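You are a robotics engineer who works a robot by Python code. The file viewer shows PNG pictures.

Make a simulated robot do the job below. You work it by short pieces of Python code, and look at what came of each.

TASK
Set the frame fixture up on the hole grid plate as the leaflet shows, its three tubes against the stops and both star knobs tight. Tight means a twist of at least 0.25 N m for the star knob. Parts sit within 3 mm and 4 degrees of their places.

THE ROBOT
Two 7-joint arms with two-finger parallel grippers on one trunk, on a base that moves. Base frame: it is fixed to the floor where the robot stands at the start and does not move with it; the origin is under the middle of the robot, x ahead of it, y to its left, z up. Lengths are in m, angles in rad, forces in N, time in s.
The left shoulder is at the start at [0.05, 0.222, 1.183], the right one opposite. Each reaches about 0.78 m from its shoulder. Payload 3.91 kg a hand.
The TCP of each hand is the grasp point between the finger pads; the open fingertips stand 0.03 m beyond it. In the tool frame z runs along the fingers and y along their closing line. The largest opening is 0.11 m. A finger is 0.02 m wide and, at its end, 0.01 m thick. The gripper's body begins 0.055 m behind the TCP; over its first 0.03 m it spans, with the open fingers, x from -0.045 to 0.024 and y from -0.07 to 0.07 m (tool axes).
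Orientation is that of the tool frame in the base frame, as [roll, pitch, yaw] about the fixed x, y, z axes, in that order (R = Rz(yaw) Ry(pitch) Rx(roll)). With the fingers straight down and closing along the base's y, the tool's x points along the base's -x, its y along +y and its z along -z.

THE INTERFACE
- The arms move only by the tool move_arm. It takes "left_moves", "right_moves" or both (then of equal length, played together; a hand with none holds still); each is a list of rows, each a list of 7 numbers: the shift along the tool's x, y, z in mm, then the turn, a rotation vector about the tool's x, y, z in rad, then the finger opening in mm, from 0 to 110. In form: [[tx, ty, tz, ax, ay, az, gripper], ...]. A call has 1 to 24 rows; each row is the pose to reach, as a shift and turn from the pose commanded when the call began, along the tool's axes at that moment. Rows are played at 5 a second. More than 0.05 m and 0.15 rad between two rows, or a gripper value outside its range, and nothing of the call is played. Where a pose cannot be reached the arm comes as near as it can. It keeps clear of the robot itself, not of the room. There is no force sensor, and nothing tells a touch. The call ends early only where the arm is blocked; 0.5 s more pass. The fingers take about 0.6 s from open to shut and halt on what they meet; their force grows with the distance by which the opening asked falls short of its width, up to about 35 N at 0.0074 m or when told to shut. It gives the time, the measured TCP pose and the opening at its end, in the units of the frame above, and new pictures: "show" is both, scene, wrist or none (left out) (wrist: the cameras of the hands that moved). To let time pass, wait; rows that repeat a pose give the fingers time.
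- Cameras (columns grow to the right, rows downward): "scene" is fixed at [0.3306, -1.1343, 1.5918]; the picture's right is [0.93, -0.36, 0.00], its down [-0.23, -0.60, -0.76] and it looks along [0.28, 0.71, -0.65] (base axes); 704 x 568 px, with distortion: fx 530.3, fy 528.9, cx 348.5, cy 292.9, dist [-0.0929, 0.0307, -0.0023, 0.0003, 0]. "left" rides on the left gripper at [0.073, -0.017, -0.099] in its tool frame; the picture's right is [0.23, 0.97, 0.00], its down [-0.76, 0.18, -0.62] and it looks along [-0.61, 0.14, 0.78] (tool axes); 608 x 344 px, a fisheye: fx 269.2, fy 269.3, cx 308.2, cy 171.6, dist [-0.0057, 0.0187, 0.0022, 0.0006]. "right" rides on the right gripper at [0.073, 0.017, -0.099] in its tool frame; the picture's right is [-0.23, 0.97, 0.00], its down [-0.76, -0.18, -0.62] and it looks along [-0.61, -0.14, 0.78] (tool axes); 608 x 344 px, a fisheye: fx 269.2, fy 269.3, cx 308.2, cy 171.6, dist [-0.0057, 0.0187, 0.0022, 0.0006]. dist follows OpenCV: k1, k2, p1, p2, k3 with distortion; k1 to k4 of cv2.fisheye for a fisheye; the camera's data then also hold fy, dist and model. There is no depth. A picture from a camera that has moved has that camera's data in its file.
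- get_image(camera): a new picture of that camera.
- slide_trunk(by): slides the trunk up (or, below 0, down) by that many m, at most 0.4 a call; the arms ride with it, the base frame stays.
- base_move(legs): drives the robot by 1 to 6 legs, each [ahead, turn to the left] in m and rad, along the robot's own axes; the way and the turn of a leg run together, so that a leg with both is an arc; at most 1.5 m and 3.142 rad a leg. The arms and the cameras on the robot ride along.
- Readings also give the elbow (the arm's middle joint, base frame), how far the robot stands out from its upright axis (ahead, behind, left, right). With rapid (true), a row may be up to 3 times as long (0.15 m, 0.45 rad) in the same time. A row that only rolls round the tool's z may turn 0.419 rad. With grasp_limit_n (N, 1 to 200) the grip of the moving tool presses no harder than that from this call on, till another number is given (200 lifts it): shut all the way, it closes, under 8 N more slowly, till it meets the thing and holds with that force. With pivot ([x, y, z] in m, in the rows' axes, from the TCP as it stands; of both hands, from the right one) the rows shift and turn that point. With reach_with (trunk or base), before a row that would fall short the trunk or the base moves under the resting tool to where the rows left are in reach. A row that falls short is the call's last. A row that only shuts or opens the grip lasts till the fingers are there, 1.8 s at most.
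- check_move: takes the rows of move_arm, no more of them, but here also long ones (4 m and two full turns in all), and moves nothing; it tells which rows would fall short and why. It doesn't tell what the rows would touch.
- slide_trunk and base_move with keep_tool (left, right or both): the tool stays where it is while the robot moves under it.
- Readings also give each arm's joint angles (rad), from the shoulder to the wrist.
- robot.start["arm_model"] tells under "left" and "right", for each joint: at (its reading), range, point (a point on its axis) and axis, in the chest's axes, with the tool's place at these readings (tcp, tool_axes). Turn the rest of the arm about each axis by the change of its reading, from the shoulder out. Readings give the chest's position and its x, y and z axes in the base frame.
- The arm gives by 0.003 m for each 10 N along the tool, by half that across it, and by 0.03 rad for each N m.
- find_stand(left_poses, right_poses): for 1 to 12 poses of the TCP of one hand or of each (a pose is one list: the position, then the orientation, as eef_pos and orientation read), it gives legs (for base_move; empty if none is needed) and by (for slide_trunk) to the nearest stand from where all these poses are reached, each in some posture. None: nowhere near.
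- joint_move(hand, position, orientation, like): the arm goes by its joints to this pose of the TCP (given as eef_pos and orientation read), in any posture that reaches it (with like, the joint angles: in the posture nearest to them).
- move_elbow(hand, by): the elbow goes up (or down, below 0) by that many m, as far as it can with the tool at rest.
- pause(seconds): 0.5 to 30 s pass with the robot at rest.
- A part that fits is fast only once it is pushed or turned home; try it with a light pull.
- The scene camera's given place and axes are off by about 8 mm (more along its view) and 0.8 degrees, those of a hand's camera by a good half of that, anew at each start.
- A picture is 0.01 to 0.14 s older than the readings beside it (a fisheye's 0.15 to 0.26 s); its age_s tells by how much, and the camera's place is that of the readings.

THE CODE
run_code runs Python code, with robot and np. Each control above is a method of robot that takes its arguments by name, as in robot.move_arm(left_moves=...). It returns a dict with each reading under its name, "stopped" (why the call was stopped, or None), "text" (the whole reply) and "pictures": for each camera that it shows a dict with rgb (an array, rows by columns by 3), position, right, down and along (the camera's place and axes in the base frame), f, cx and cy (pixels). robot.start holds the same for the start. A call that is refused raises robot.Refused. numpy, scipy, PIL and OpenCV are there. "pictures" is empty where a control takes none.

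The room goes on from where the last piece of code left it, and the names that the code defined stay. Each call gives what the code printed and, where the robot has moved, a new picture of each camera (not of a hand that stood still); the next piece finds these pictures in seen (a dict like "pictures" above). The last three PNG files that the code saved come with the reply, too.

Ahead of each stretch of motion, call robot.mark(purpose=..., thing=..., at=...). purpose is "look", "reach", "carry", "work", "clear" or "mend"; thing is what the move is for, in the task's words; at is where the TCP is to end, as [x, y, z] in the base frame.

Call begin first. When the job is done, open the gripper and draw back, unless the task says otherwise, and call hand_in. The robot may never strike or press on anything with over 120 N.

Request:
begin()

```text
The code runs in /workdir/runs/start0.
time: 0.0
left_eef_pos: [0.4313, -0.0217, 1.1579]
left_orientation: [3.141, 0.001, -3.14]
left_opening: 0.1099
left_joint angles: [2.087, 0.126, -1.723, 1.351, -1.056, 1.607, -1.944]
left_elbow: [0.31, 0.2391, 1.3268]
right_eef_pos: [0.3545, -0.3011, 1.23]
right_orientation: [3.141, -0.001, -3.141]
right_opening: 0.1101
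right_joint angles: [-0.278, 2.21, 0.724, 1.808, -0.878, 1.733, -2.522]
right_elbow: [0.1138, -0.4531, 1.3612]
trunk travel left (down, up): [-0.425, 0.057]
robot x, y, heading: [0.0009, 0.0037, 0.004]
stands out: [0.477, 0.293, 0.302, 0.527]
chest position: [0.0002, -0.0005, 1.1841]
chest axes: [[1.0, 0.0, 0.0], [0.0, 1.0, 0.0], [0.0, 0.0, 1.0]]
at 0 s; pictures: scene, right, left
```

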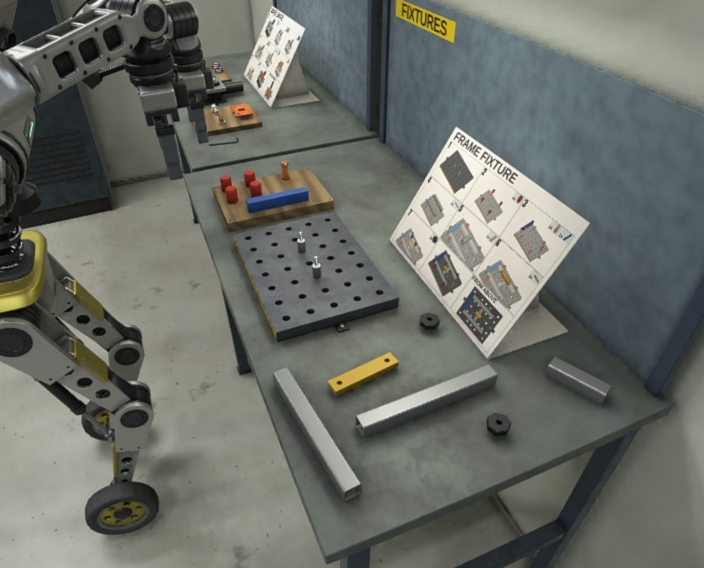

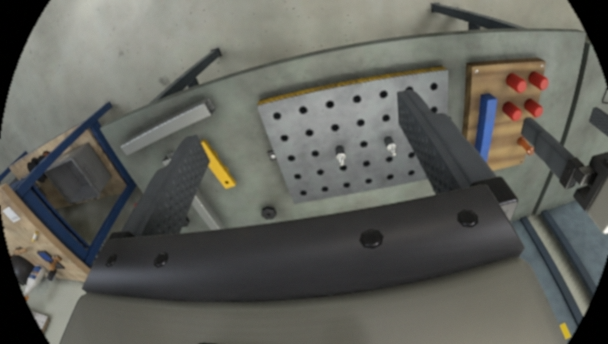

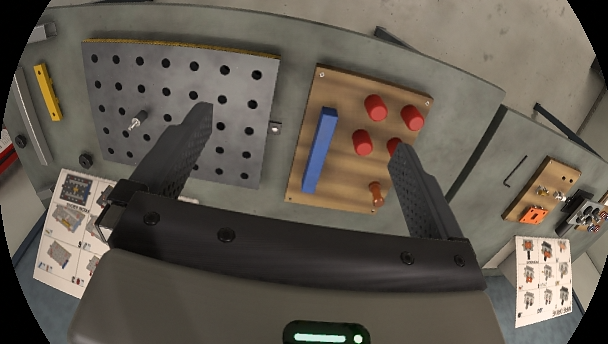

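```python
import cv2, json
from PIL import Image
print(robot.start.keys())
for k,v in robot.start.items():
    if k not in('pictures','text'): print(k,v)
P=robot.start['pictures']
for k,v in P.items():
    print(k,{a:b for a,b in v.items() if a!='rgb'})
def crop(img,box,s,name):
    x0,y0,x1,y1=box
    im=cv2.resize(np.ascontiguousarray(img[y0:y1,x0:x1]),None,fx=s,fy=s,interpolation=cv2.INTER_CUBIC)
    Image.fromarray(im).save(name)
crop(P['scene']['rgb'],(380,115,600,365),5,'a.png')
crop(P['scene']['rgb'],(200,140,420,350),5,'b.png')
import os; print(os.listdir('.'))
```

```text
dict_keys(['stopped', 'text', 'time', 'left_eef_pos', 'left_orientation', 'left_opening', 'left_joint angles', 'left_elbow', 'right_eef_pos', 'right_orientation', 'right_opening', 'right_joint angles', 'right_elbow', 'trunk travel left (down, up)', 'robot x, y, heading', 'stands out', 'chest position', 'chest axes', 'pictures', 'arm_model'])
stopped None
time 0.0
left_eef_pos [0.4313, -0.0217, 1.1579]
left_orientation [3.141, 0.001, -3.14]
left_opening 0.1099
left_joint angles [2.087, 0.126, -1.723, 1.351, -1.056, 1.607, -1.944]
left_elbow [0.31, 0.2391, 1.3268]
right_eef_pos [0.3545, -0.3011, 1.23]
right_orientation [3.141, -0.001, -3.141]
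right_opening 0.1101
right_joint angles [-0.278, 2.21, 0.724, 1.808, -0.878, 1.733, -2.522]
right_elbow [0.1138, -0.4531, 1.3612]
trunk travel left (down, up) [-0.425, 0.057]
robot x, y, heading [0.0009, 0.0037, 0.004]
stands out [0.477, 0.293, 0.302, 0.527]
chest position [0.0002, -0.0005, 1.1841]
chest axes [[1.0, 0.0, 0.0], [0.0, 1.0, 0.0], [0.0, 0.0, 1.0]]
arm_model {'left': {'at': [2.08672, 0.12531, -1.72264, 1.35141, -1.05523, 1.60762, -1.94342], 'range': [[-1.15192, 2.96706], [-0.40143, 2.56563], [-2.56563, 2.56563], [0.03491, 2.51327], [-2.86234, 2.86234], [-2.00713, 2.00713], [-3.00197, 3.00197]], 'point': [[0.05, 0.1578, 0.0], [0.05, 0.2222, 0.0], [0.127, 0.2334, 0.0437], [0.3105, 0.2398, 0.1443], [0.3602, 0.1608, 0.1576], [0.4318, -0.0213, 0.165], [0.4318, -0.0214, 0.11]], 'axis': [[0.0, -1.0, 0.0], [-0.4934, 0.0, 0.8698], [-0.863, -0.125, -0.4895], [0.4713, 0.15, -0.8691], [-0.3654, 0.9301, -0.0376], [0.9307, 0.3657, 0.0006], [-0.0008, 0.0006, 1.0]], 'slides': [False, False, False, False, False, False, False], 'tcp': [0.4319, -0.0215, -0.025], 'tool_axes': [[-1.0, -0.0017, -0.0008], [-0.0017, 1.0, -0.0006], [0.0008, -0.0006, -1.0]]}, 'right': {'at': [-0.27733, 2.20959, 0.72414, 1.80886, -0.87808, 1.73364, -2.5213], 'range': [[-1.15192, 2.96706], [-0.40143, 2.56563], [-2.56563, 2.56563], [0.03491, 2.51327], [-2.86234, 2.86234], [-2.00713, 2.00713], [-3.00197, 3.00197]], 'point': [[0.05, -0.1578, 0.0], [0.05, -0.2222, 0.0], [0.0646, -0.2939, 0.0512], [0.1159, -0.4532, 0.1768], [0.1972, -0.4142, 0.2044], [0.3545, -0.3019, 0.2362], [0.3545, -0.3019, 0.1812]], 'axis': [[0.0, -1.0, 0.0], [-0.9618, 0.0, 0.2738], [0.1632, -0.8028, 0.5735], [-0.4725, 0.4467, 0.7597], [0.8032, 0.5731, 0.1625], [-0.5809, 0.8139, 0.0007], [0.0, 0.0008, -1.0]], 'slides': [False, False, False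, False, False, False, False], 'tcp': [0.3545, -0.3018, 0.0462], 'tool_axes': [[-1.0, 0.0004, 0.0], [0.0004, 1.0, 0.0008], [0.0, 0.0008, -1.0]]}}
scene {'position': array([ 0.3306, -1.1343,  1.5918]), 'right': array([ 0.9326, -0.361 ,  0.    ]), 'down': array([-0.2334, -0.603 , -0.7628]), 'along': array([ 0.2754,  0.7114, -0.6466]), 'f': 530.3, 'cx': 348.5, 'cy': 292.9, 'fy': 528.9, 'dist': array([-0.0929,  0.0307, -0.0023,  0.0003,  0.    ]), 'model': 'radial', 'age_s': 0.083}
right {'position': array([ 0.2801, -0.2857,  1.328 ]), 'right': array([ 2.276e-01,  9.737e-01, -6.000e-04]), 'down': array([ 0.7607, -0.1774,  0.6244]), 'along': array([ 0.6078, -0.1426, -0.7812]), 'f': 269.2, 'cx': 308.2, 'cy': 171.6, 'fy': 269.3, 'dist': array([-0.0057,  0.0187,  0.0022,  0.0006]), 'model': 'fisheye', 'age_s': 0.226}
left {'position': array([ 0.3606, -0.0401,  1.2555]), 'right': array([-0.2292,  0.9734, -0.0011]), 'down': array([0.7604, 0.1797, 0.6241]), 'along': array([ 0.6077,  0.1421, -0.7813]), 'f': 269.2, 'cx': 308.2, 'cy': 171.6, 'fy': 269.3, 'dist': array([-0.0057,  0.0187,  0.0022,  0.0006]), 'model': 'fisheye', 'age_s': 0.214}
['now.json', '.link', '.new', 'a.png', '.mark', '.shown', 'printed.txt', 'pics', 'b.png']
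at 0 s; pictures: a.png, b.png
```

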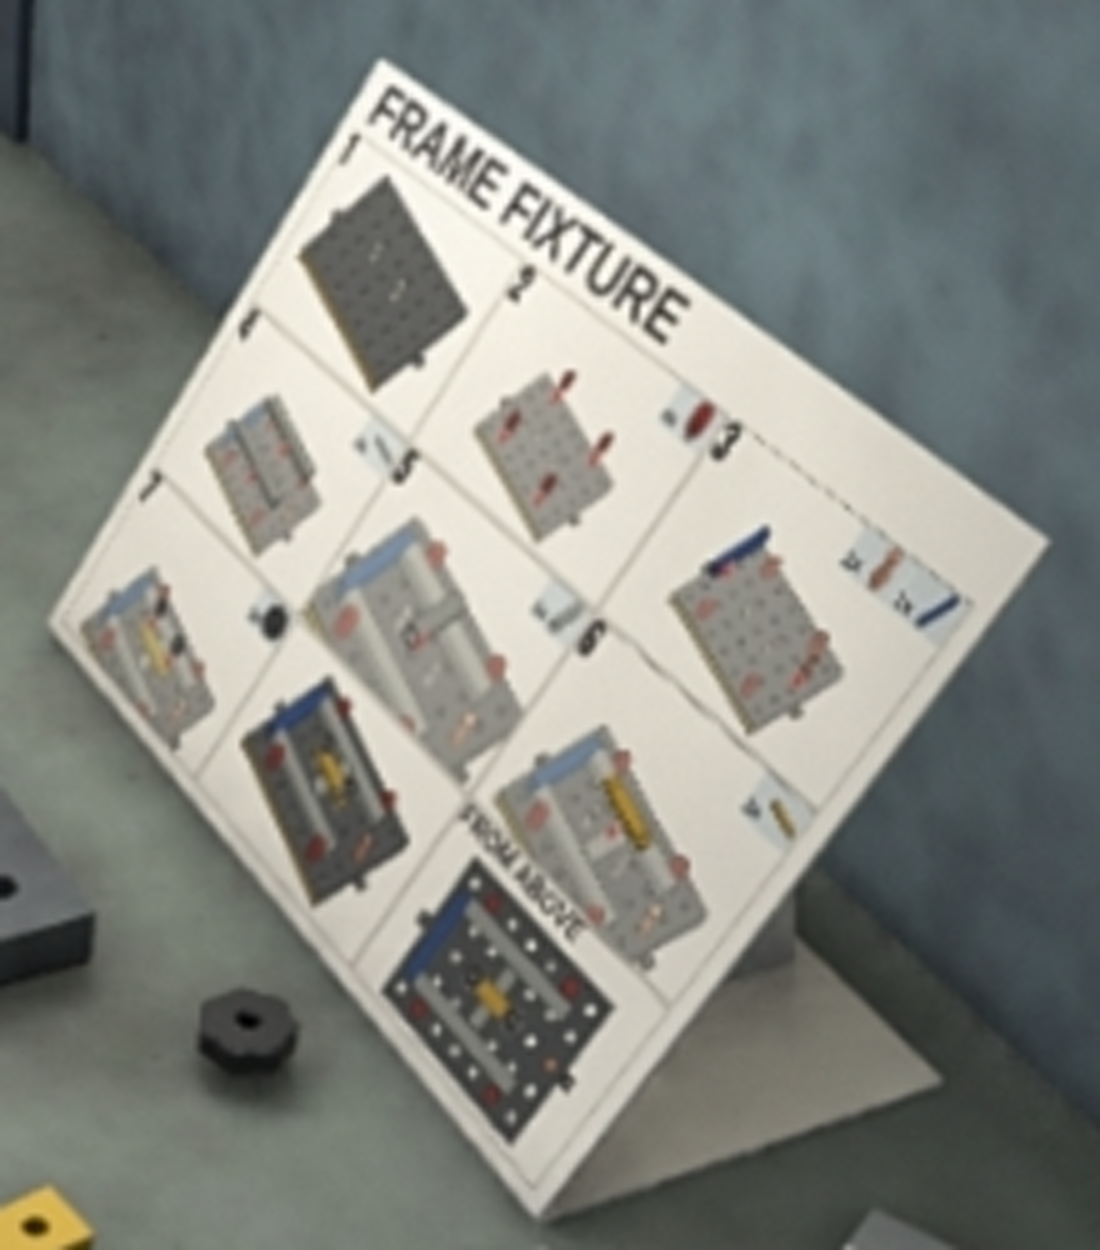

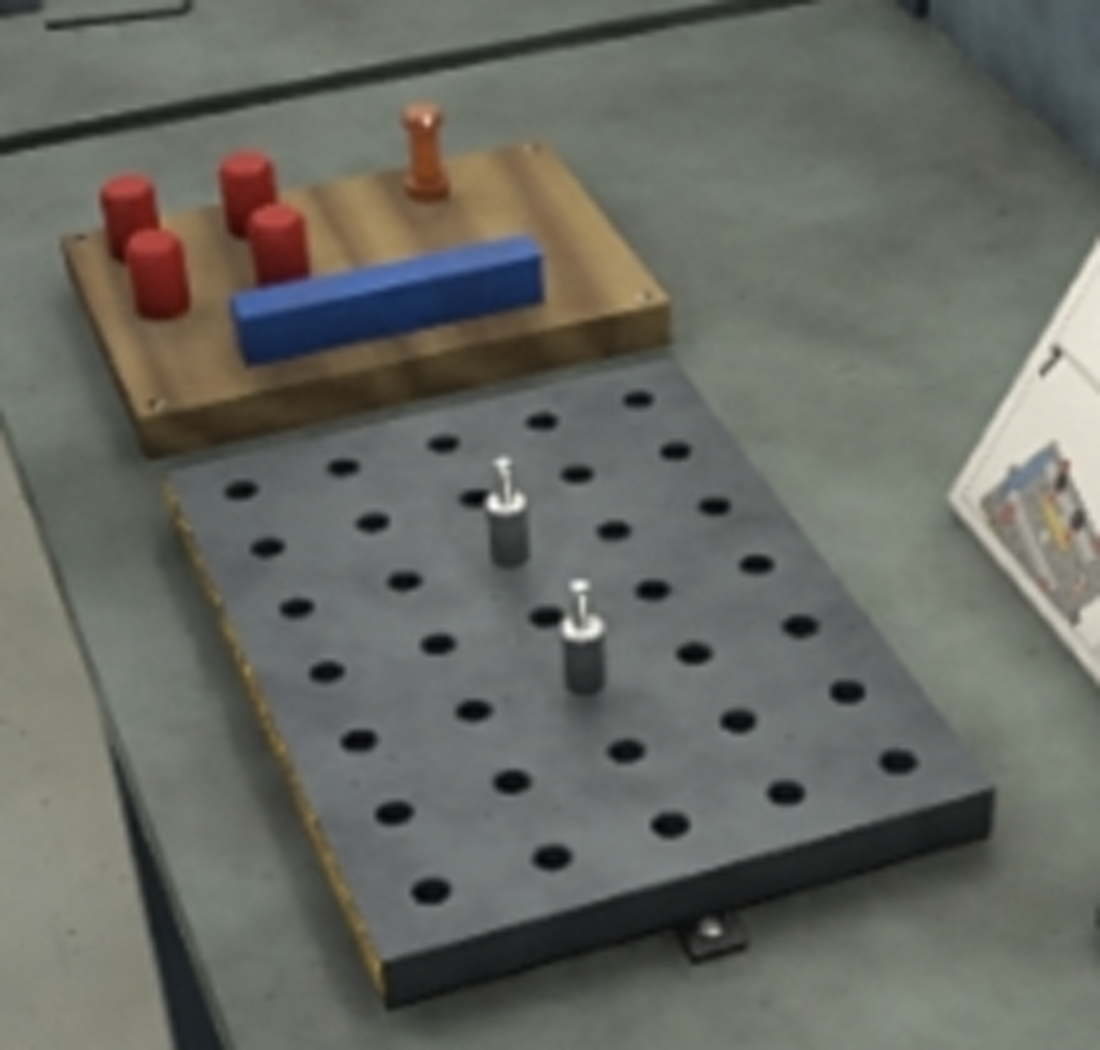

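```python
from scipy.spatial.transform import Rotation as Rot
from scipy.optimize import least_squares
def Kof(c): return np.array([[c['f'],0,c['cx']],[0,c['fy'],c['cy']],[0,0,1.]])
def Rof(c):
    M=np.array([c['right'],c['down'],c['along']]).T
    u,s,vt=np.linalg.svd(M); return u@vt
def proj(c,X):
    X=np.atleast_2d(np.array(X,float)); Y=(X-c['position'])@Rof(c)
    d=c['dist']
    if c['model']=='fisheye':
        r=np.hypot(Y[:,0],Y[:,1])+1e-12; th=np.arctan2(r,Y[:,2])
        td=th*(1+d[0]*th**2+d[1]*th**4+d[2]*th**6+d[3]*th**8)
        x=Y[:,0]/r*td; y=Y[:,1]/r*td
    else:
        a=Y[:,0]/Y[:,2]; b=Y[:,1]/Y[:,2]; r2=a*a+b*b
        k=1+d[0]*r2+d[1]*r2**2+d[4]*r2**3
        x=a*k+2*d[2]*a*b+d[3]*(r2+2*a*a); y=b*k+d[2]*(r2+2*b*b)+2*d[3]*a*b
    return np.stack([x*c['f']+c['cx'],y*c['fy']+c['cy']],1)
def ray(c,uv):
    uv=np.atleast_2d(np.array(uv,float)); d=c['dist']
    if c['model']=='fisheye':
        x=(uv[:,0]-c['cx'])/c['f']; y=(uv[:,1]-c['cy'])/c['fy']; td=np.hypot(x,y)+1e-12
        th=td.copy()
        for i in range(20):
            f=th*(1+d[0]*th**2+d[1]*th**4+d[2]*th**6+d[3]*th**8)-td
            th-=f/(1+3*d[0]*th**2+5*d[1]*th**4+7*d[2]*th**6+9*d[3]*th**8)
        v=np.stack([x/td*np.sin(th),y/td*np.sin(th),np.cos(th)],1)
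    else:
        p=cv2.undistortPointsIter(uv.reshape(-1,1,2),Kof(c),np.array(d),None,None,(3,50,1e-9)).reshape(-1,2)
        v=np.c_[p,np.ones(len(p))]; v/=np.linalg.norm(v,axis=1)[:,None]
    return v@Rof(c).T
def onz(c,uv,z):
    v=ray(c,uv); t=(z-c['position'][2])/v[:,2]
    return c['position']+v*t[:,None]
def tri(obs):
    A=np.zeros((3,3));b=np.zeros(3)
    for c,uv in obs:
        v=ray(c,uv)[0]; M=np.eye(3)-np.outer(v,v); A+=M; b+=M@c['position']
    X=np.linalg.solve(A,b)
    return X,[np.round(proj(c,X)[0]-uv,1) for c,uv in obs]
np.set_printoptions(precision=4,suppress=True,linewidth=150)
S=P['scene']
ims=[S['rgb'].astype(float)]
for i in range(12):
    r=robot.get_image(camera='scene'); ims.append(r['pictures']['scene']['rgb'].astype(float))
print([np.abs(i-ims[0]).mean().round(2) for i in ims])
Savg=np.mean(ims,0)
def und(c,uv):
    v=ray(c,uv)@Rof(c); return v[:,:2]/v[:,2:]
cor=np.array([[380,58],[1050,540],[540,1220],[46,622]])/5+[380,115]-0.4
W,H=1200,1200
Hm=cv2.getPerspectiveTransform(np.float32([[0,0],[W,0],[W,H],[0,H]]),np.float32(und(S,cor)))
gx,gy=np.meshgrid(np.arange(W),np.arange(H)); q=np.c_[gx.ravel(),gy.ravel(),np.ones(W*H)]@Hm.T
q=q/q[:,2:]; uv=proj(S,S['position']+q@Rof(S).T).astype(np.float32)
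im=cv2.remap(Savg.astype(np.float32),uv[:,0].reshape(H,W),uv[:,1].reshape(H,W),cv2.INTER_LANCZOS4)
Image.fromarray(np.clip(im,0,255).astype(np.uint8)).save('a.png')
crop(P['left']['rgb'],(0,0,450,344),3,'b.png')
crop(P['right']['rgb'],(180,30,600,250),3,'c.png')
```

```text
[np.float64(0.0), np.float64(0.8), np.float64(0.8), np.float64(0.8), np.float64(0.8), np.float64(0.8), np.float64(0.8), np.float64(0.8), np.float64(0.8), np.float64(0.8), np.float64(0.8), np.float64(0.8), np.float64(0.8)]
at 0 s; pictures: a.png, b.png, c.png
```

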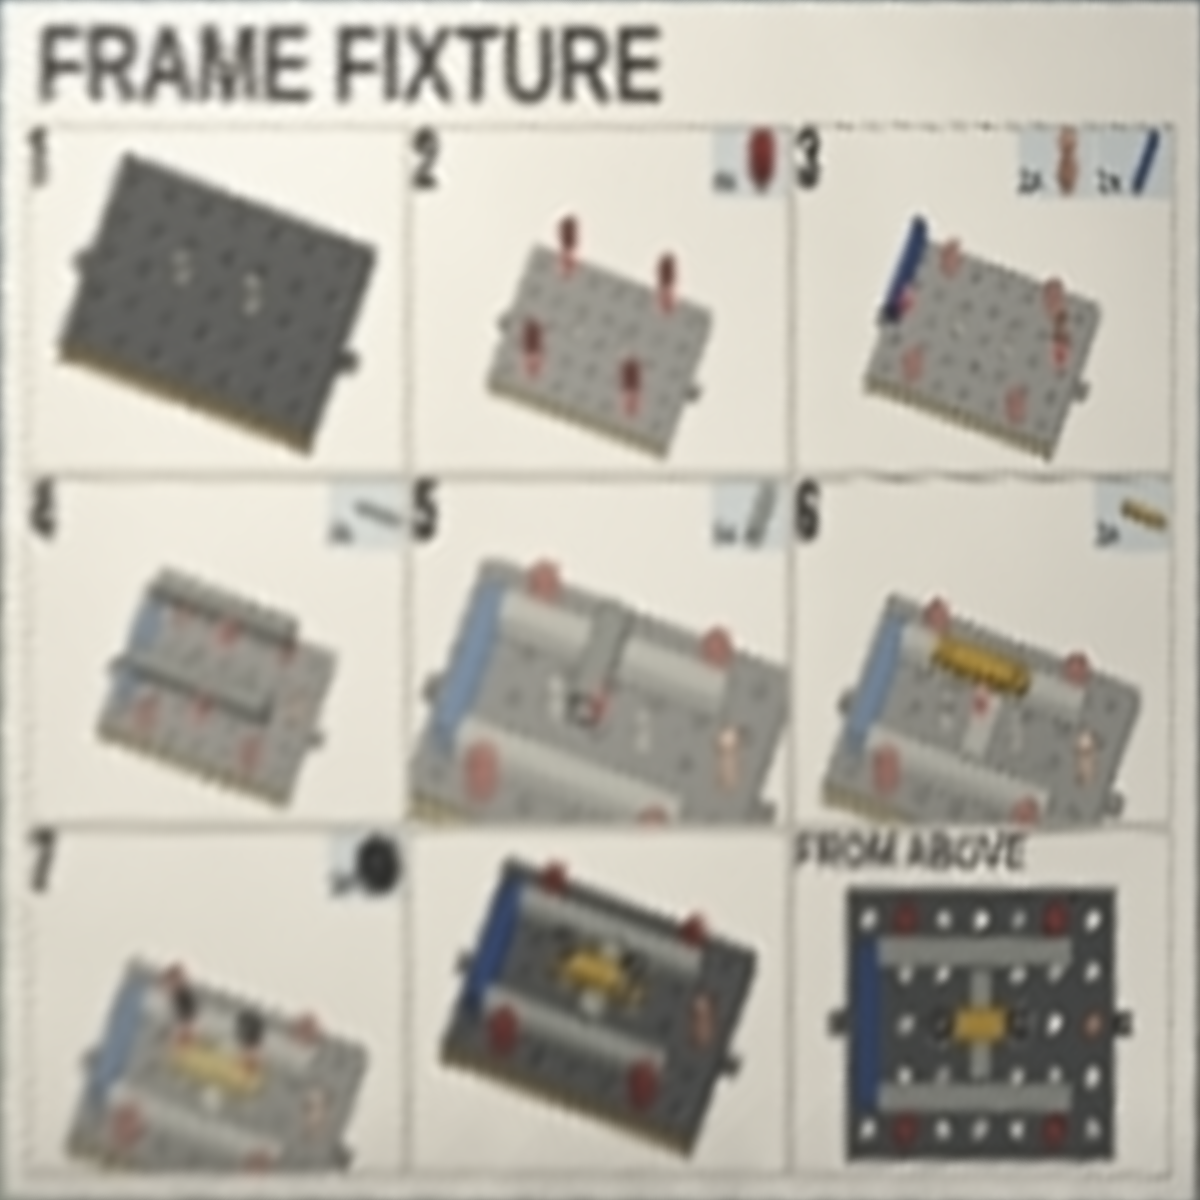

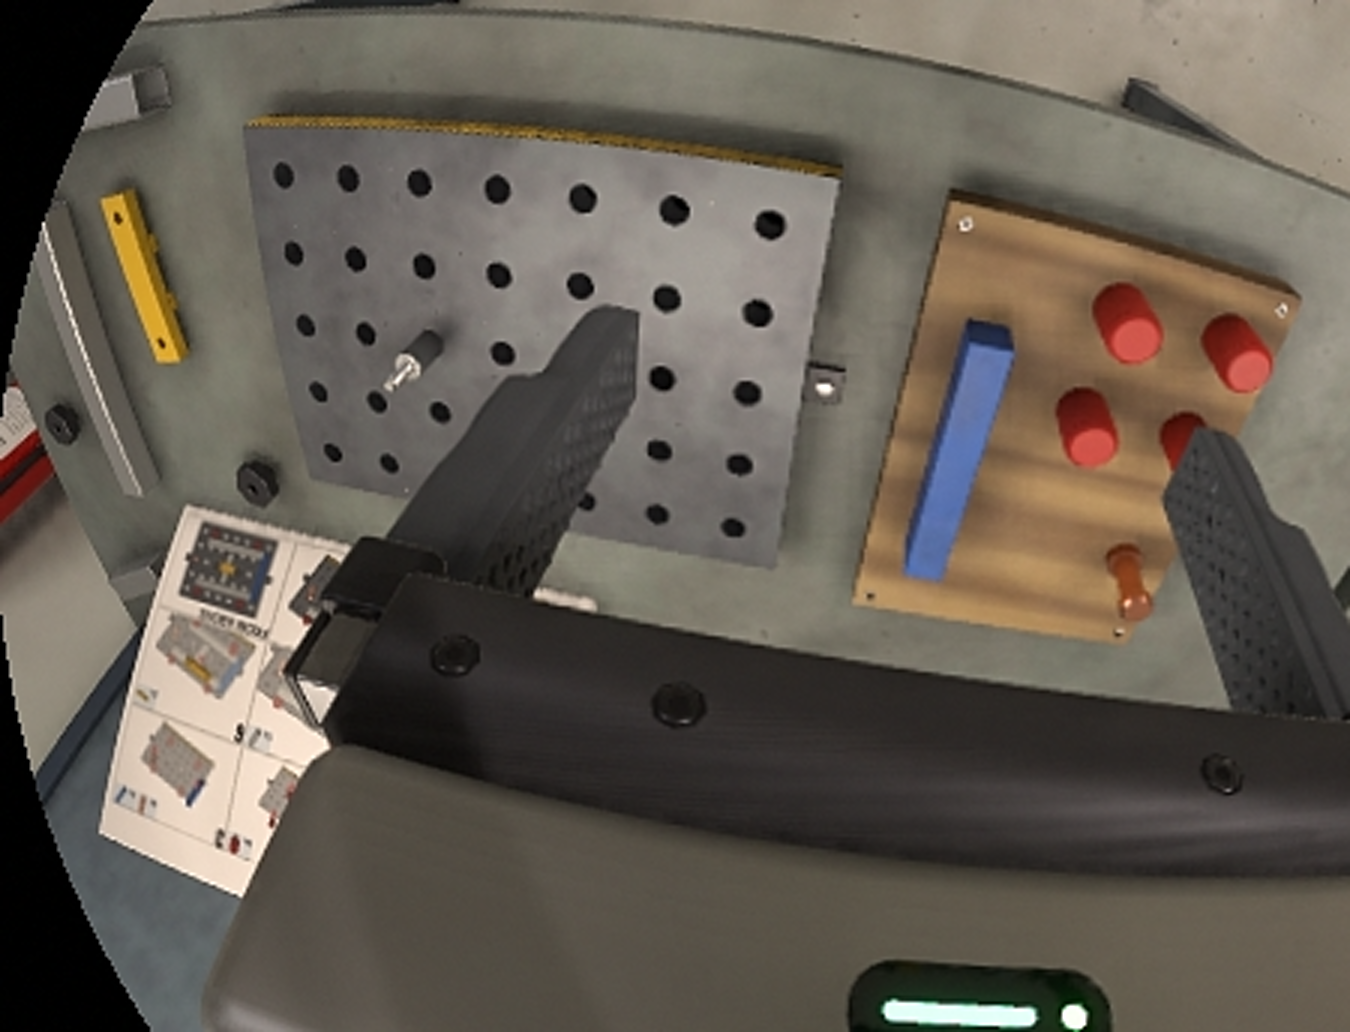

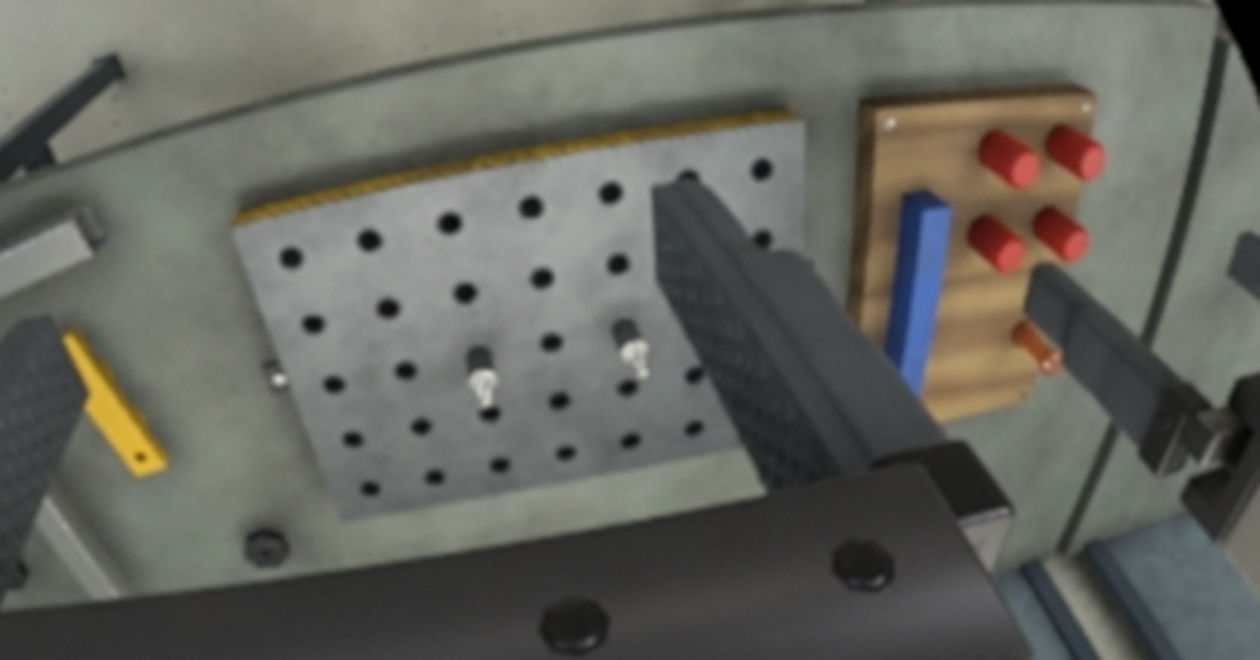

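```python
def blob(img,uv,r=6,dark=True):
    g=img.astype(float).mean(2); u,v=uv
    for it in range(3):
        x0,y0=int(round(u))-r,int(round(v))-r
        p=g[y0:y0+2*r+1,x0:x0+2*r+1]
        bg=np.median(np.r_[p[0],p[-1],p[:,0],p[:,-1]]); lo=p.min()
        w=np.clip((bg-p)/(bg-lo+1e-6)-0.25,0,0.5)
        yy,xx=np.mgrid[y0:y0+2*r+1,x0:x0+2*r+1]
        w=w*((xx-u)**2+(yy-v)**2<=r*r+1)
        u=(w*xx).sum()/w.sum(); v=(w*yy).sum()/w.sum()
    return np.array([u,v])
# index: (row from front 0..4, column from the left (+y) 0..6)
sc={(0,0):(240,490),(1,0):(343,467),(2,0):(443,443),(3,0):(541,421),(4,0):(638,399),
(0,1):(267,547),(1,1):(372,522),(3,1):(577,474),(4,1):(675,451),
(0,2):(296,607),(1,2):(404,581),(3,2):(613,530),(4,2):(714,506),
(0,3):(326,671),(1,3):(438,643),(3,3):(653,589),(4,3):(756,564),
(0,4):(358,740),(1,4):(473,710),(3,4):(694,653),(4,4):(800,626),
(0,5):(394,812),(1,5):(511,781),(2,5):(626,750),(3,5):(738,720),(4,5):(847,691),
(0,6):(431,891),(1,6):(552,857),(2,6):(670,824),(3,6):(785,793),(4,6):(898,761)}
sc={k:blob(S['rgb'],np.array(v)/5+[200,140]-0.4) for k,v in sc.items()}
lf={(0,6):(283,175),(0,5):(348,178),(0,4):(419,183),(0,3):(497,189),(0,2):(582,198),(0,1):(674,210),(0,0):(770,224),
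(1,6):(293,253),(1,5):(355,259),(1,4):(424,266),(1,3):(498,275),(1,2):(580,286),(1,1):(666,298),(1,0):(757,313),
(2,6):(305,325),(2,5):(365,333),(2,3):(502,352),(2,1):(661,378),(2,0):(747,393),(3,6):(318,392),(3,4):(440,412),(3,1):(659,450),(3,0):(739,464),(4,6):(332,453),(4,5):(389,463),(4,1):(657,513),(4,0):(733,527)}
lf={k:blob(P['left']['rgb'],np.array(v)/3-0.33,7) for k,v in lf.items()}
rt={(0,6):(291,258),(0,5):(369,240),(0,4):(449,223),(0,3):(531,207),(0,2):(610,192),(0,0):(762,169),
(1,6):(313,324),(1,5):(388,308),(1,4):(465,293),(1,3):(542,278),(1,2):(618,263),(2,6):(333,384),(2,5):(405,370),(2,3):(551,342),
(3,6):(352,439),(3,5):(421,426),(3,3):(559,400),(4,6):(370,488),(4,5):(434,477),(4,4):(500,465),(4,3):(566,452),(4,2):(630,440),(4,1):(694,428)}
rt={k:blob(P['right']['rgb'],np.array(v)/3+[180,30]-0.33,6) for k,v in rt.items()}
for k in sc:
    if k in lf and k in rt:
        print(k,*tri([(S,sc[k]),(P['left'],lf[k]),(P['right'],rt[k])]))
crop(np.array(Image.open('a.png')),(790,820,1190,1200),3,'b.png')
```

```text
(0, 0) [ 0.4854 -0.0894  0.8864] [array([1.7, 0.9]), array([-1.9, -5. ]), array([3.7, 1.8])]
(4, 1) [ 0.6822 -0.1367  0.8869] [array([0.3, 2. ]), array([-2.6, -1. ]), array([3.7, 1. ])]
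(0, 2) [ 0.4877 -0.187   0.8835] [array([1.7, 1.3]), array([-2.7, -4.6]), array([4.5, 1.8])]
(1, 2) [ 0.5367 -0.1865  0.8845] [array([1.3, 1.5]), array([-2.8, -3.6]), array([4.4, 1.6])]
(0, 3) [ 0.4885 -0.2363  0.8829] [array([1.6, 1.5]), array([-3. , -4.3]), array([4.8, 1.8])]
(1, 3) [ 0.5379 -0.2359  0.8835] [array([1.2, 1.6]), array([-3.1, -3.4]), array([4.7, 1.6])]
(0, 4) [ 0.4895 -0.2858  0.8821] [array([1.5, 1.7]), array([-3.3, -4. ]), array([5.1, 1.8])]
(1, 4) [ 0.5389 -0.2851  0.8828] [array([1.1, 1.9]), array([-3.3, -3.1]), array([5. , 1.6])]
(0, 5) [ 0.4904 -0.3355  0.8816] [array([1.3, 1.9]), array([-3.6, -3.7]), array([5.3, 1.8])]
(1, 5) [ 0.5398 -0.335   0.8821] [array([0.9, 2.1]), array([-3.6, -2.9]), array([5.2, 1.6])]
(2, 5) [ 0.5892 -0.3341  0.8826] [array([0.7, 2.2]), array([-3.5, -2.2]), array([5. , 1.3])]
(4, 5) [ 0.6878 -0.3331  0.8832] [array([0.1, 2.7]), array([-3.3, -0.9]), array([4.6, 1.1])]
(0, 6) [ 0.4911 -0.3853  0.8811] [array([1.1, 2. ]), array([-3.7, -3.5]), array([5.4, 1.8])]
(1, 6) [ 0.5406 -0.3847  0.8816] [array([0.8, 2.2]), array([-3.7, -2.8]), array([5.4, 1.6])]
(2, 6) [ 0.59  -0.384  0.882] [array([0.5, 2.5]), array([-3.6, -2.1]), array([5.2, 1.5])]
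(3, 6) [ 0.6396 -0.3835  0.8824] [array([0.1, 2.7]), array([-3.5, -1.3]), array([4.9, 1.3])]
(4, 6) [ 0.6889 -0.3828  0.8827] [array([-0.1,  3. ]), array([-3.3, -0.8]), array([4.7, 1.2])]
at 0 s; pictures: b.png
```

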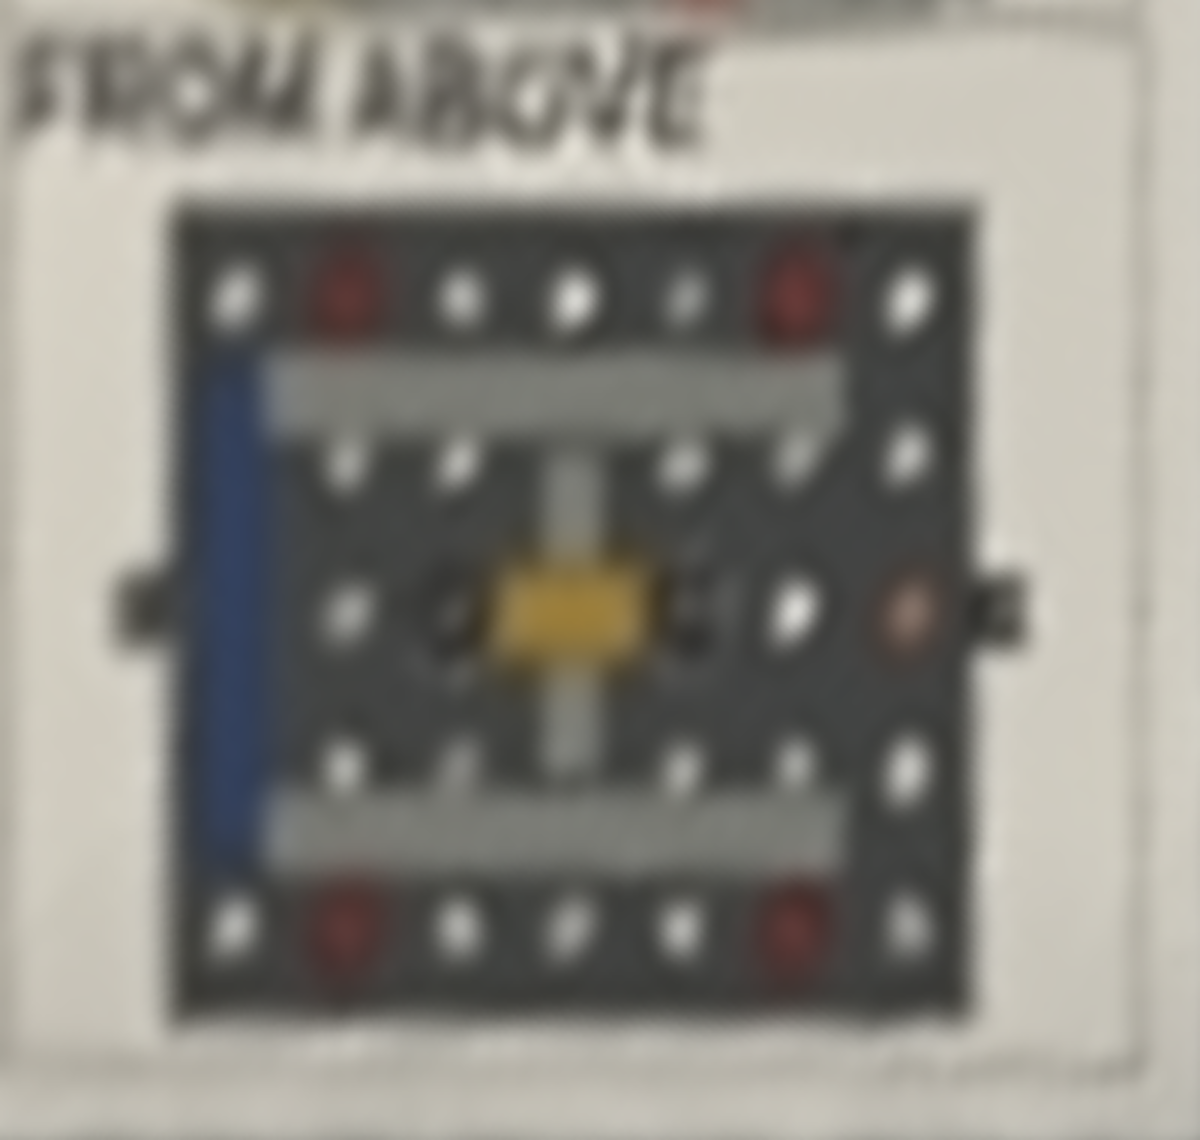

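```python
CAL={'scene':np.zeros(6),'left':np.zeros(6),'right':np.zeros(6)}
def corr(c,name,cal=None):
    p=(cal or CAL)[name]; R=Rof(c); d=dict(c)
    d['position']=c['position']+R@p[:3]; R2=R@Rot.from_rotvec(p[3:]).as_matrix()
    d['right'],d['down'],d['along']=R2.T; return d
PL=np.array([0.588,-0.235,0.882,0.015])
def hole(r,c,pl=None,dz=0):
    pl=PL if pl is None else pl
    a=(r-2)*0.05; b=(3-c)*0.05; s,co=np.sin(pl[3]),np.cos(pl[3])
    return np.array([pl[0]+co*a-s*b,pl[1]+s*a+co*b,pl[2]+dz])
OBS=[('scene',S,sc),('left',P['left'],lf),('right',P['right'],rt)]
def fit(OBS):
    def res(x):
        cal={'scene':x[4:10],'left':x[10:16],'right':x[16:22]}; out=[]
        for n,c,o in OBS:
            X=np.array([hole(*k,x[:4]) for k in o]); out.append(((proj(corr(c,n,cal),X)-np.array(list(o.values())))/0.3).ravel())
        out.append(x[4:10]/np.array([.005,.005,.009,.008,.008,.008]))
        for j in(10,16): out.append(x[j:j+6]/np.array([.003,.003,.004,.005,.005,.005]))
        return np.concatenate(out)
    s=least_squares(res,np.r_[PL,CAL['scene'],CAL['left'],CAL['right']],x_scale=0.001)
    print('rms px',np.sqrt(np.mean(s.fun[:-18]**2))*.3,'sd',np.sqrt(np.diag(np.linalg.inv(s.jac.T@s.jac)))[:4])
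    return s.x
x=fit(OBS); PL=x[:4]; CAL={'scene':x[4:10],'left':x[10:16],'right':x[16:22]}; print(PL,CAL)
crop(S['rgb'],(260,300,440,510),6,'a.png')
crop(S['rgb'],(440,340,630,450),6,'b.png')
crop(P['left']['rgb'],(270,50,450,230),6,'c.png')
```

```text
rms px 0.0589411208981164 sd [0.0023 0.0023 0.0025 0.0029]
[ 0.5927 -0.2389  0.8774  0.0093] {'scene': array([ 0.0005,  0.0091,  0.0051, -0.0017,  0.0059,  0.0148]), 'left': array([-0.0003, -0.0012, -0.0109, -0.0009, -0.0001, -0.0003]), 'right': array([ 0.0041,  0.0026,  0.0063, -0.0027,  0.0047, -0.0009])}
at 0 s; pictures: a.png, b.png, c.png
```

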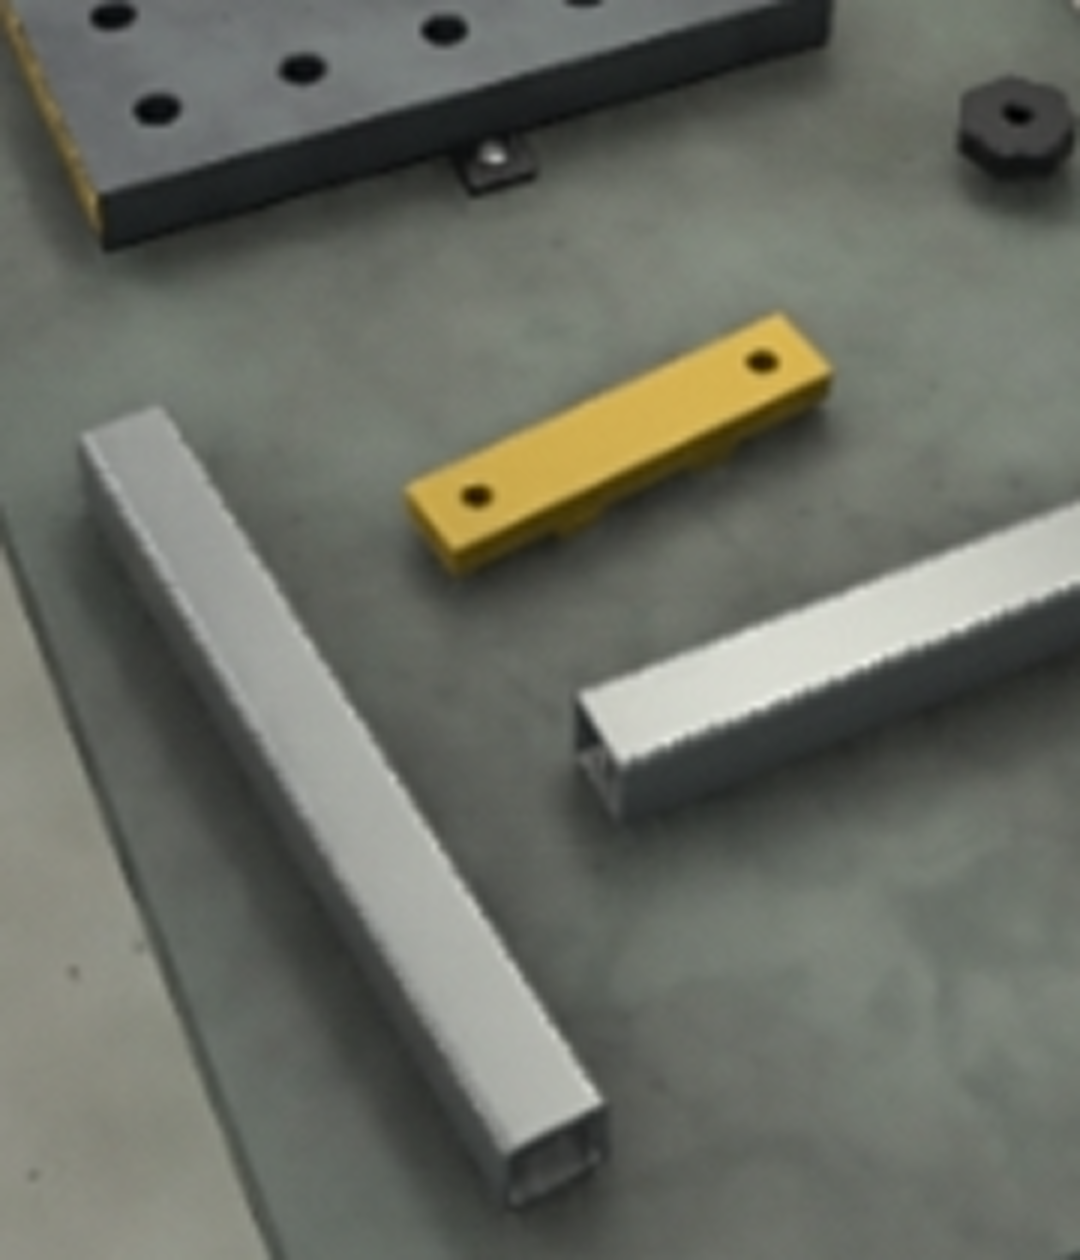

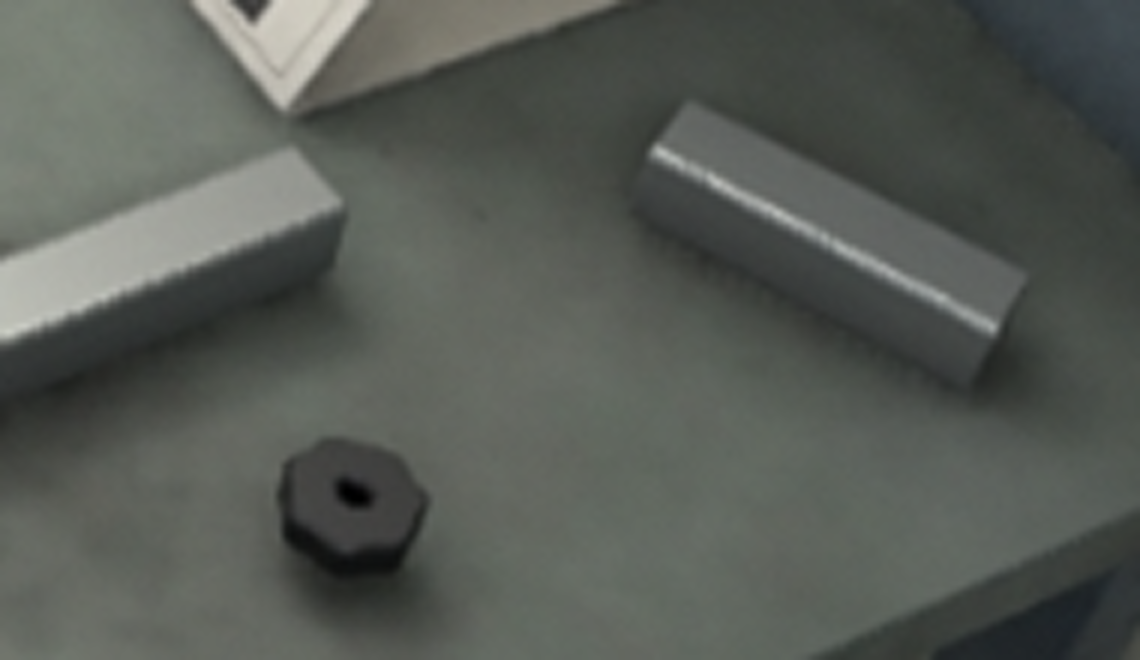

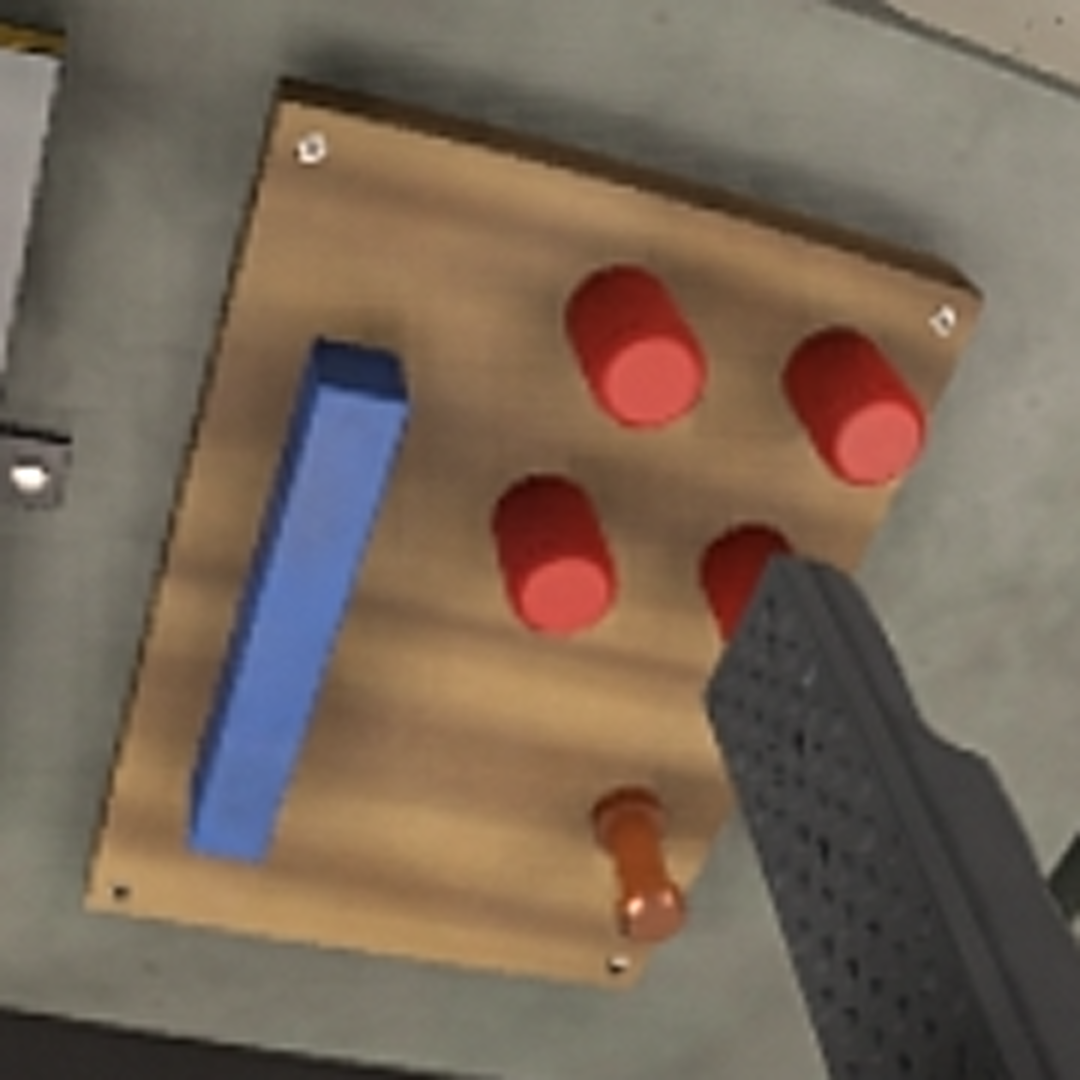

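```python
Sc=corr(S,'scene'); Lc=corr(P['left'],'left'); Rc=corr(P['right'],'right')
sb=lambda u,v:(Sc,np.array([u,v])/5+[200,140]-0.4)
sa=lambda u,v:(Sc,np.array([u,v])/6+[260,300]-0.417)
s2=lambda u,v:(Sc,np.array([u,v])/6+[440,340]-0.417)
l6=lambda u,v:(Lc,np.array([u,v])/6+[270,50]-0.417)
l3=lambda u,v:(Lc,np.array([u,v])/3-0.333)
r3=lambda u,v:(Rc,np.array([u,v])/3+[180,30]-0.333)
T={'redA top':[sb(154,240),l6(652,381),r3(1022,172)],'redB':[sb(128,187),l6(878,440),r3(1091,164)],'redC':[sb(277,215),l6(563,593),r3(1010,258)],'redD':[sb(246,163),r3(1075,247)],
'orange top':[sb(422,111),l6(653,918),r3(1050,364)],
'screw1':[sb(155,405),l6(311,148),r3(890,123)],'screw2':[sb(81,238),l6(943,320),r3(1086,106)],'screw3':[sb(645,297),l6(120,890)],'screw4':[sb(531,148),l6(617,964)],
'fence a':[sb(240,327),l6(320,387)],'fence b':[sb(231,295),l6(408,402)],'fence c':[sb(543,255),l6(196,853)],'fence d':[sb(531,236),l6(262,864)],
'stud R top':[sb(580,585),l3(391,387),r3(486,403)],'stud R shoulder':[sb(582,627),l3(408,366),r3(483,382)],'stud L top':[sb(503,463),r3(640,374)],'stud L sh':[sb(506,503),r3(632,351)],
'bar h1':[sa(476,495),l3(118,217)],'bar h2':[sa(762,361),l3(161,343),r3(140,457)],'knob1':[sa(1018,113),l3(255,485),r3(266,551)],'knob2':[s2(353,492),l3(59,426)]}
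for k,o in T.items(): print(k,*tri(o))
# plate corner bottom
for z in(0.85,0.855,0.857,0.86): print(z,onz(*sa(106,250),z),onz(*sa(102,196),PL[2]))
for nm,pts in{'tubeA':[sa(80,438),sa(160,405),sa(606,1102),sa(508,1155)],'tubeB':[sa(578,695),sa(622,765),s2(347,205),s2(292,147)],'short':[s2(650,152),s2(692,100),s2(1028,277),s2(995,333)]}.items():
    print(nm,np.array([onz(*p,0.88)[0] for p in pts]))
print('leaflet',onz(Sc,cor[2:],0.855))
```

```text
redA top [0.4954 0.095  0.9144] [array([0.2, 0.3]), array([-0.8,  0.2]), array([ 0.7, -0.4])]
redB [0.4948 0.1611 0.9132] [array([-0. ,  0.1]), array([-0.3,  0.4]), array([ 0.1, -0.3])]
redC [0.5599 0.0952 0.9152] [array([-0.1,  0.1]), array([-0.2,  0.5]), array([ 0. , -0.3])]
redD [0.5594 0.1603 0.9147] [array([ 0.1, -0.1]), array([-0.1, -0.1])]
orange top [0.6588 0.1608 0.9235] [array([0. , 0.5]), array([-0.4, -0.1]), array([0.7, 0.3])]
screw1 [0.4706 0.0057 0.8745] [array([ 0.1, -0.2]), array([ 0.4, -0.3]), array([-0.4,  0. ])]
screw2 [0.4682 0.1851 0.8761] [array([0. , 0.1]), array([-0. , -0.2]), array([0.2, 0.2])]
screw3 [0.7303 0.0076 0.8748] [array([ 0. , -0.1]), array([-0. , -0.1])]
screw4 [0.7269 0.1869 0.8761] [array([-0.1,  0.1]), array([0. , 0.2])]
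fence a [0.5218 0.0198 0.8999] [array([ 0.6, -0.5]), array([ 0.1, -1.2])]
fence b [0.521  0.0418 0.9048] [array([-0.2,  0.2]), array([-0.1,  0.5])]
fence c [0.6815 0.0235 0.9027] [array([ 0.2, -0.2]), array([-0. , -0.4])]
fence d [0.6817 0.0443 0.9028] [array([ 0.1, -0.1]), array([-0. , -0.2])]
stud R top [ 0.5941 -0.2882  0.9278] [array([0.1, 0.1]), array([-0.3, -0. ]), array([ 0.3, -0.1])]
stud R shoulder [ 0.5933 -0.2885  0.9065] [array([-0.1,  0.1]), array([-0. ,  0.2]), array([-0. , -0.1])]
stud L top [ 0.592  -0.1909  0.9293] [array([ 0.1, -0.1]), array([-0. , -0.1])]
stud L sh [ 0.5915 -0.1898  0.9064] [array([-0.2,  0.3]), array([0.2, 0.4])]
bar h1 [ 0.534  -0.5719  0.867 ] [array([-0.2,  0.1]), array([0. , 0.2])]
bar h2 [ 0.6327 -0.5564  0.8675] [array([-0.1,  0.2]), array([-0.,  0.]), array([0.1, 0.1])]
knob1 [ 0.7537 -0.492   0.8692] [array([-0.7,  0.9]), array([-0.1,  0.6]), array([0.2, 0.2])]
knob2 [ 0.7409 -0.752   0.8694] [array([-0.7,  0.6]), array([-0. ,  0.6])]
0.85 [[ 0.4659 -0.4181  0.85  ]] [[ 0.4664 -0.4216  0.8774]]
0.855 [[ 0.465 -0.423  0.855]] [[ 0.4664 -0.4216  0.8774]]
0.857 [[ 0.4646 -0.425   0.857 ]] [[ 0.4664 -0.4216  0.8774]]
0.86 [[ 0.4641 -0.428   0.86  ]] [[ 0.4664 -0.4216  0.8774]]
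tubeA [[ 0.4318 -0.5186  0.88  ]
 [ 0.4572 -0.5151  0.88  ]
 [ 0.4906 -0.772   0.88  ]
 [ 0.4635 -0.7761  0.88  ]]
tubeB [[ 0.5307 -0.6576  0.88  ]
 [ 0.5328 -0.683   0.88  ]
 [ 0.792  -0.6707  0.88  ]
 [ 0.7897 -0.6452  0.88  ]]
short [[ 0.8871 -0.6888  0.88  ]
 [ 0.9122 -0.6767  0.88  ]
 [ 0.9581 -0.7717  0.88  ]
 [ 0.9348 -0.7839  0.88  ]]
leaflet [[ 0.8125 -0.6157  0.855 ]
 [ 0.8093 -0.1934  0.855 ]]
at 0 s; pictures: none, as the robot has not moved
```

```python
ZB=0.8524
print('bench',onz(Sc,[(326,558),(184,176),(668,402),(260,382)],ZB))
print('wheel',onz(Sc,[(122,507)],0.1),onz(Sc,[(245,372)],0))
for uv in [(150,420),(143,348),(47,260),(35,130)]:
    v=ray(Sc,uv)[0]
    print(uv,[np.round(Sc['position']+v*(yy-Sc['position'][1])/v[1],3) for yy in(-0.2,-0.1,0,0.1,0.2)])
D=[np.pi,0,np.pi]
Lp=[[0.495,0.095,0.92]+D,[0.495,0.161,0.92]+D,[0.659,0.161,0.93]+D,[0.694,-0.338,0.92]+D,[0.494,-0.34,0.92]+D,[0.594,-0.389,0.93]+D]
Rp=[[0.46,-0.645,0.89]+D,[0.66,-0.665,0.89]+D,[0.741,-0.752,0.89]+D,[0.66,-0.22,0.92]+D,[0.52,-0.22,0.92]+D,[0.593,-0.19,0.95]+D]
for kw in [dict(left_poses=Lp),dict(right_poses=Rp),dict(left_poses=Lp,right_poses=Rp),dict(right_poses=[[0.923,-0.73,0.89]+D]),dict(right_poses=Rp+[[0.923,-0.73,0.89]+D]),dict(left_poses=Lp,right_poses=Rp+[[0.923,-0.73,0.89]+D])]:
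    try:
        r=robot.find_stand(**kw); print(r['text'])
    except Exception as e: print('ERR',e)
crop(S['rgb'],(0,0,300,568),2.2,'a.png')
```

```text
bench [[ 0.4094 -0.8443  0.8524]
 [ 0.3987  0.3354  0.8524]
 [ 1.0507 -0.8272  0.8524]
 [ 0.4082 -0.5072  0.8524]]
wheel [[-0.0274 -0.1798  0.1   ]] [[0.4571 0.3004 0.    ]]
(150, 420) [array([ 0.152, -0.2  ,  0.475]), array([ 0.133, -0.1  ,  0.357]), array([0.114, 0.   , 0.239]), array([0.095, 0.1  , 0.12 ]), array([0.075, 0.2  , 0.002])]
(143, 348) [array([ 0.199, -0.2  ,  0.723]), array([ 0.185, -0.1  ,  0.632]), array([0.171, 0.   , 0.54 ]), array([0.157, 0.1  , 0.448]), array([0.143, 0.2  , 0.357])]
(47, 260) [array([ 0.091, -0.2  ,  1.004]), array([ 0.065, -0.1  ,  0.942]), array([0.04, 0.  , 0.88]), array([0.014, 0.1  , 0.819]), array([-0.011,  0.2  ,  0.757])]
(35, 130) [array([ 0.156, -0.2  ,  1.249]), array([ 0.138, -0.1  ,  1.213]), array([0.119, 0.   , 1.178]), array([0.101, 0.1  , 1.142]), array([0.082, 0.2  , 1.107])]
legs: [[0.0, -0.927], [0.375, 0.0], [0.0, 0.665]]
by: 0.0
legs: [[0.0, -0.927], [0.375, 0.0], [0.0, 1.45]]
by: 0.0
legs: None
by: None
legs: [[0.0, -1.166], [0.5712, 0.0], [0.0, 1.689]]
by: -0.1
legs: None
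by: None
legs: None
by: None
at 0 s; pictures: scene, a.png
```

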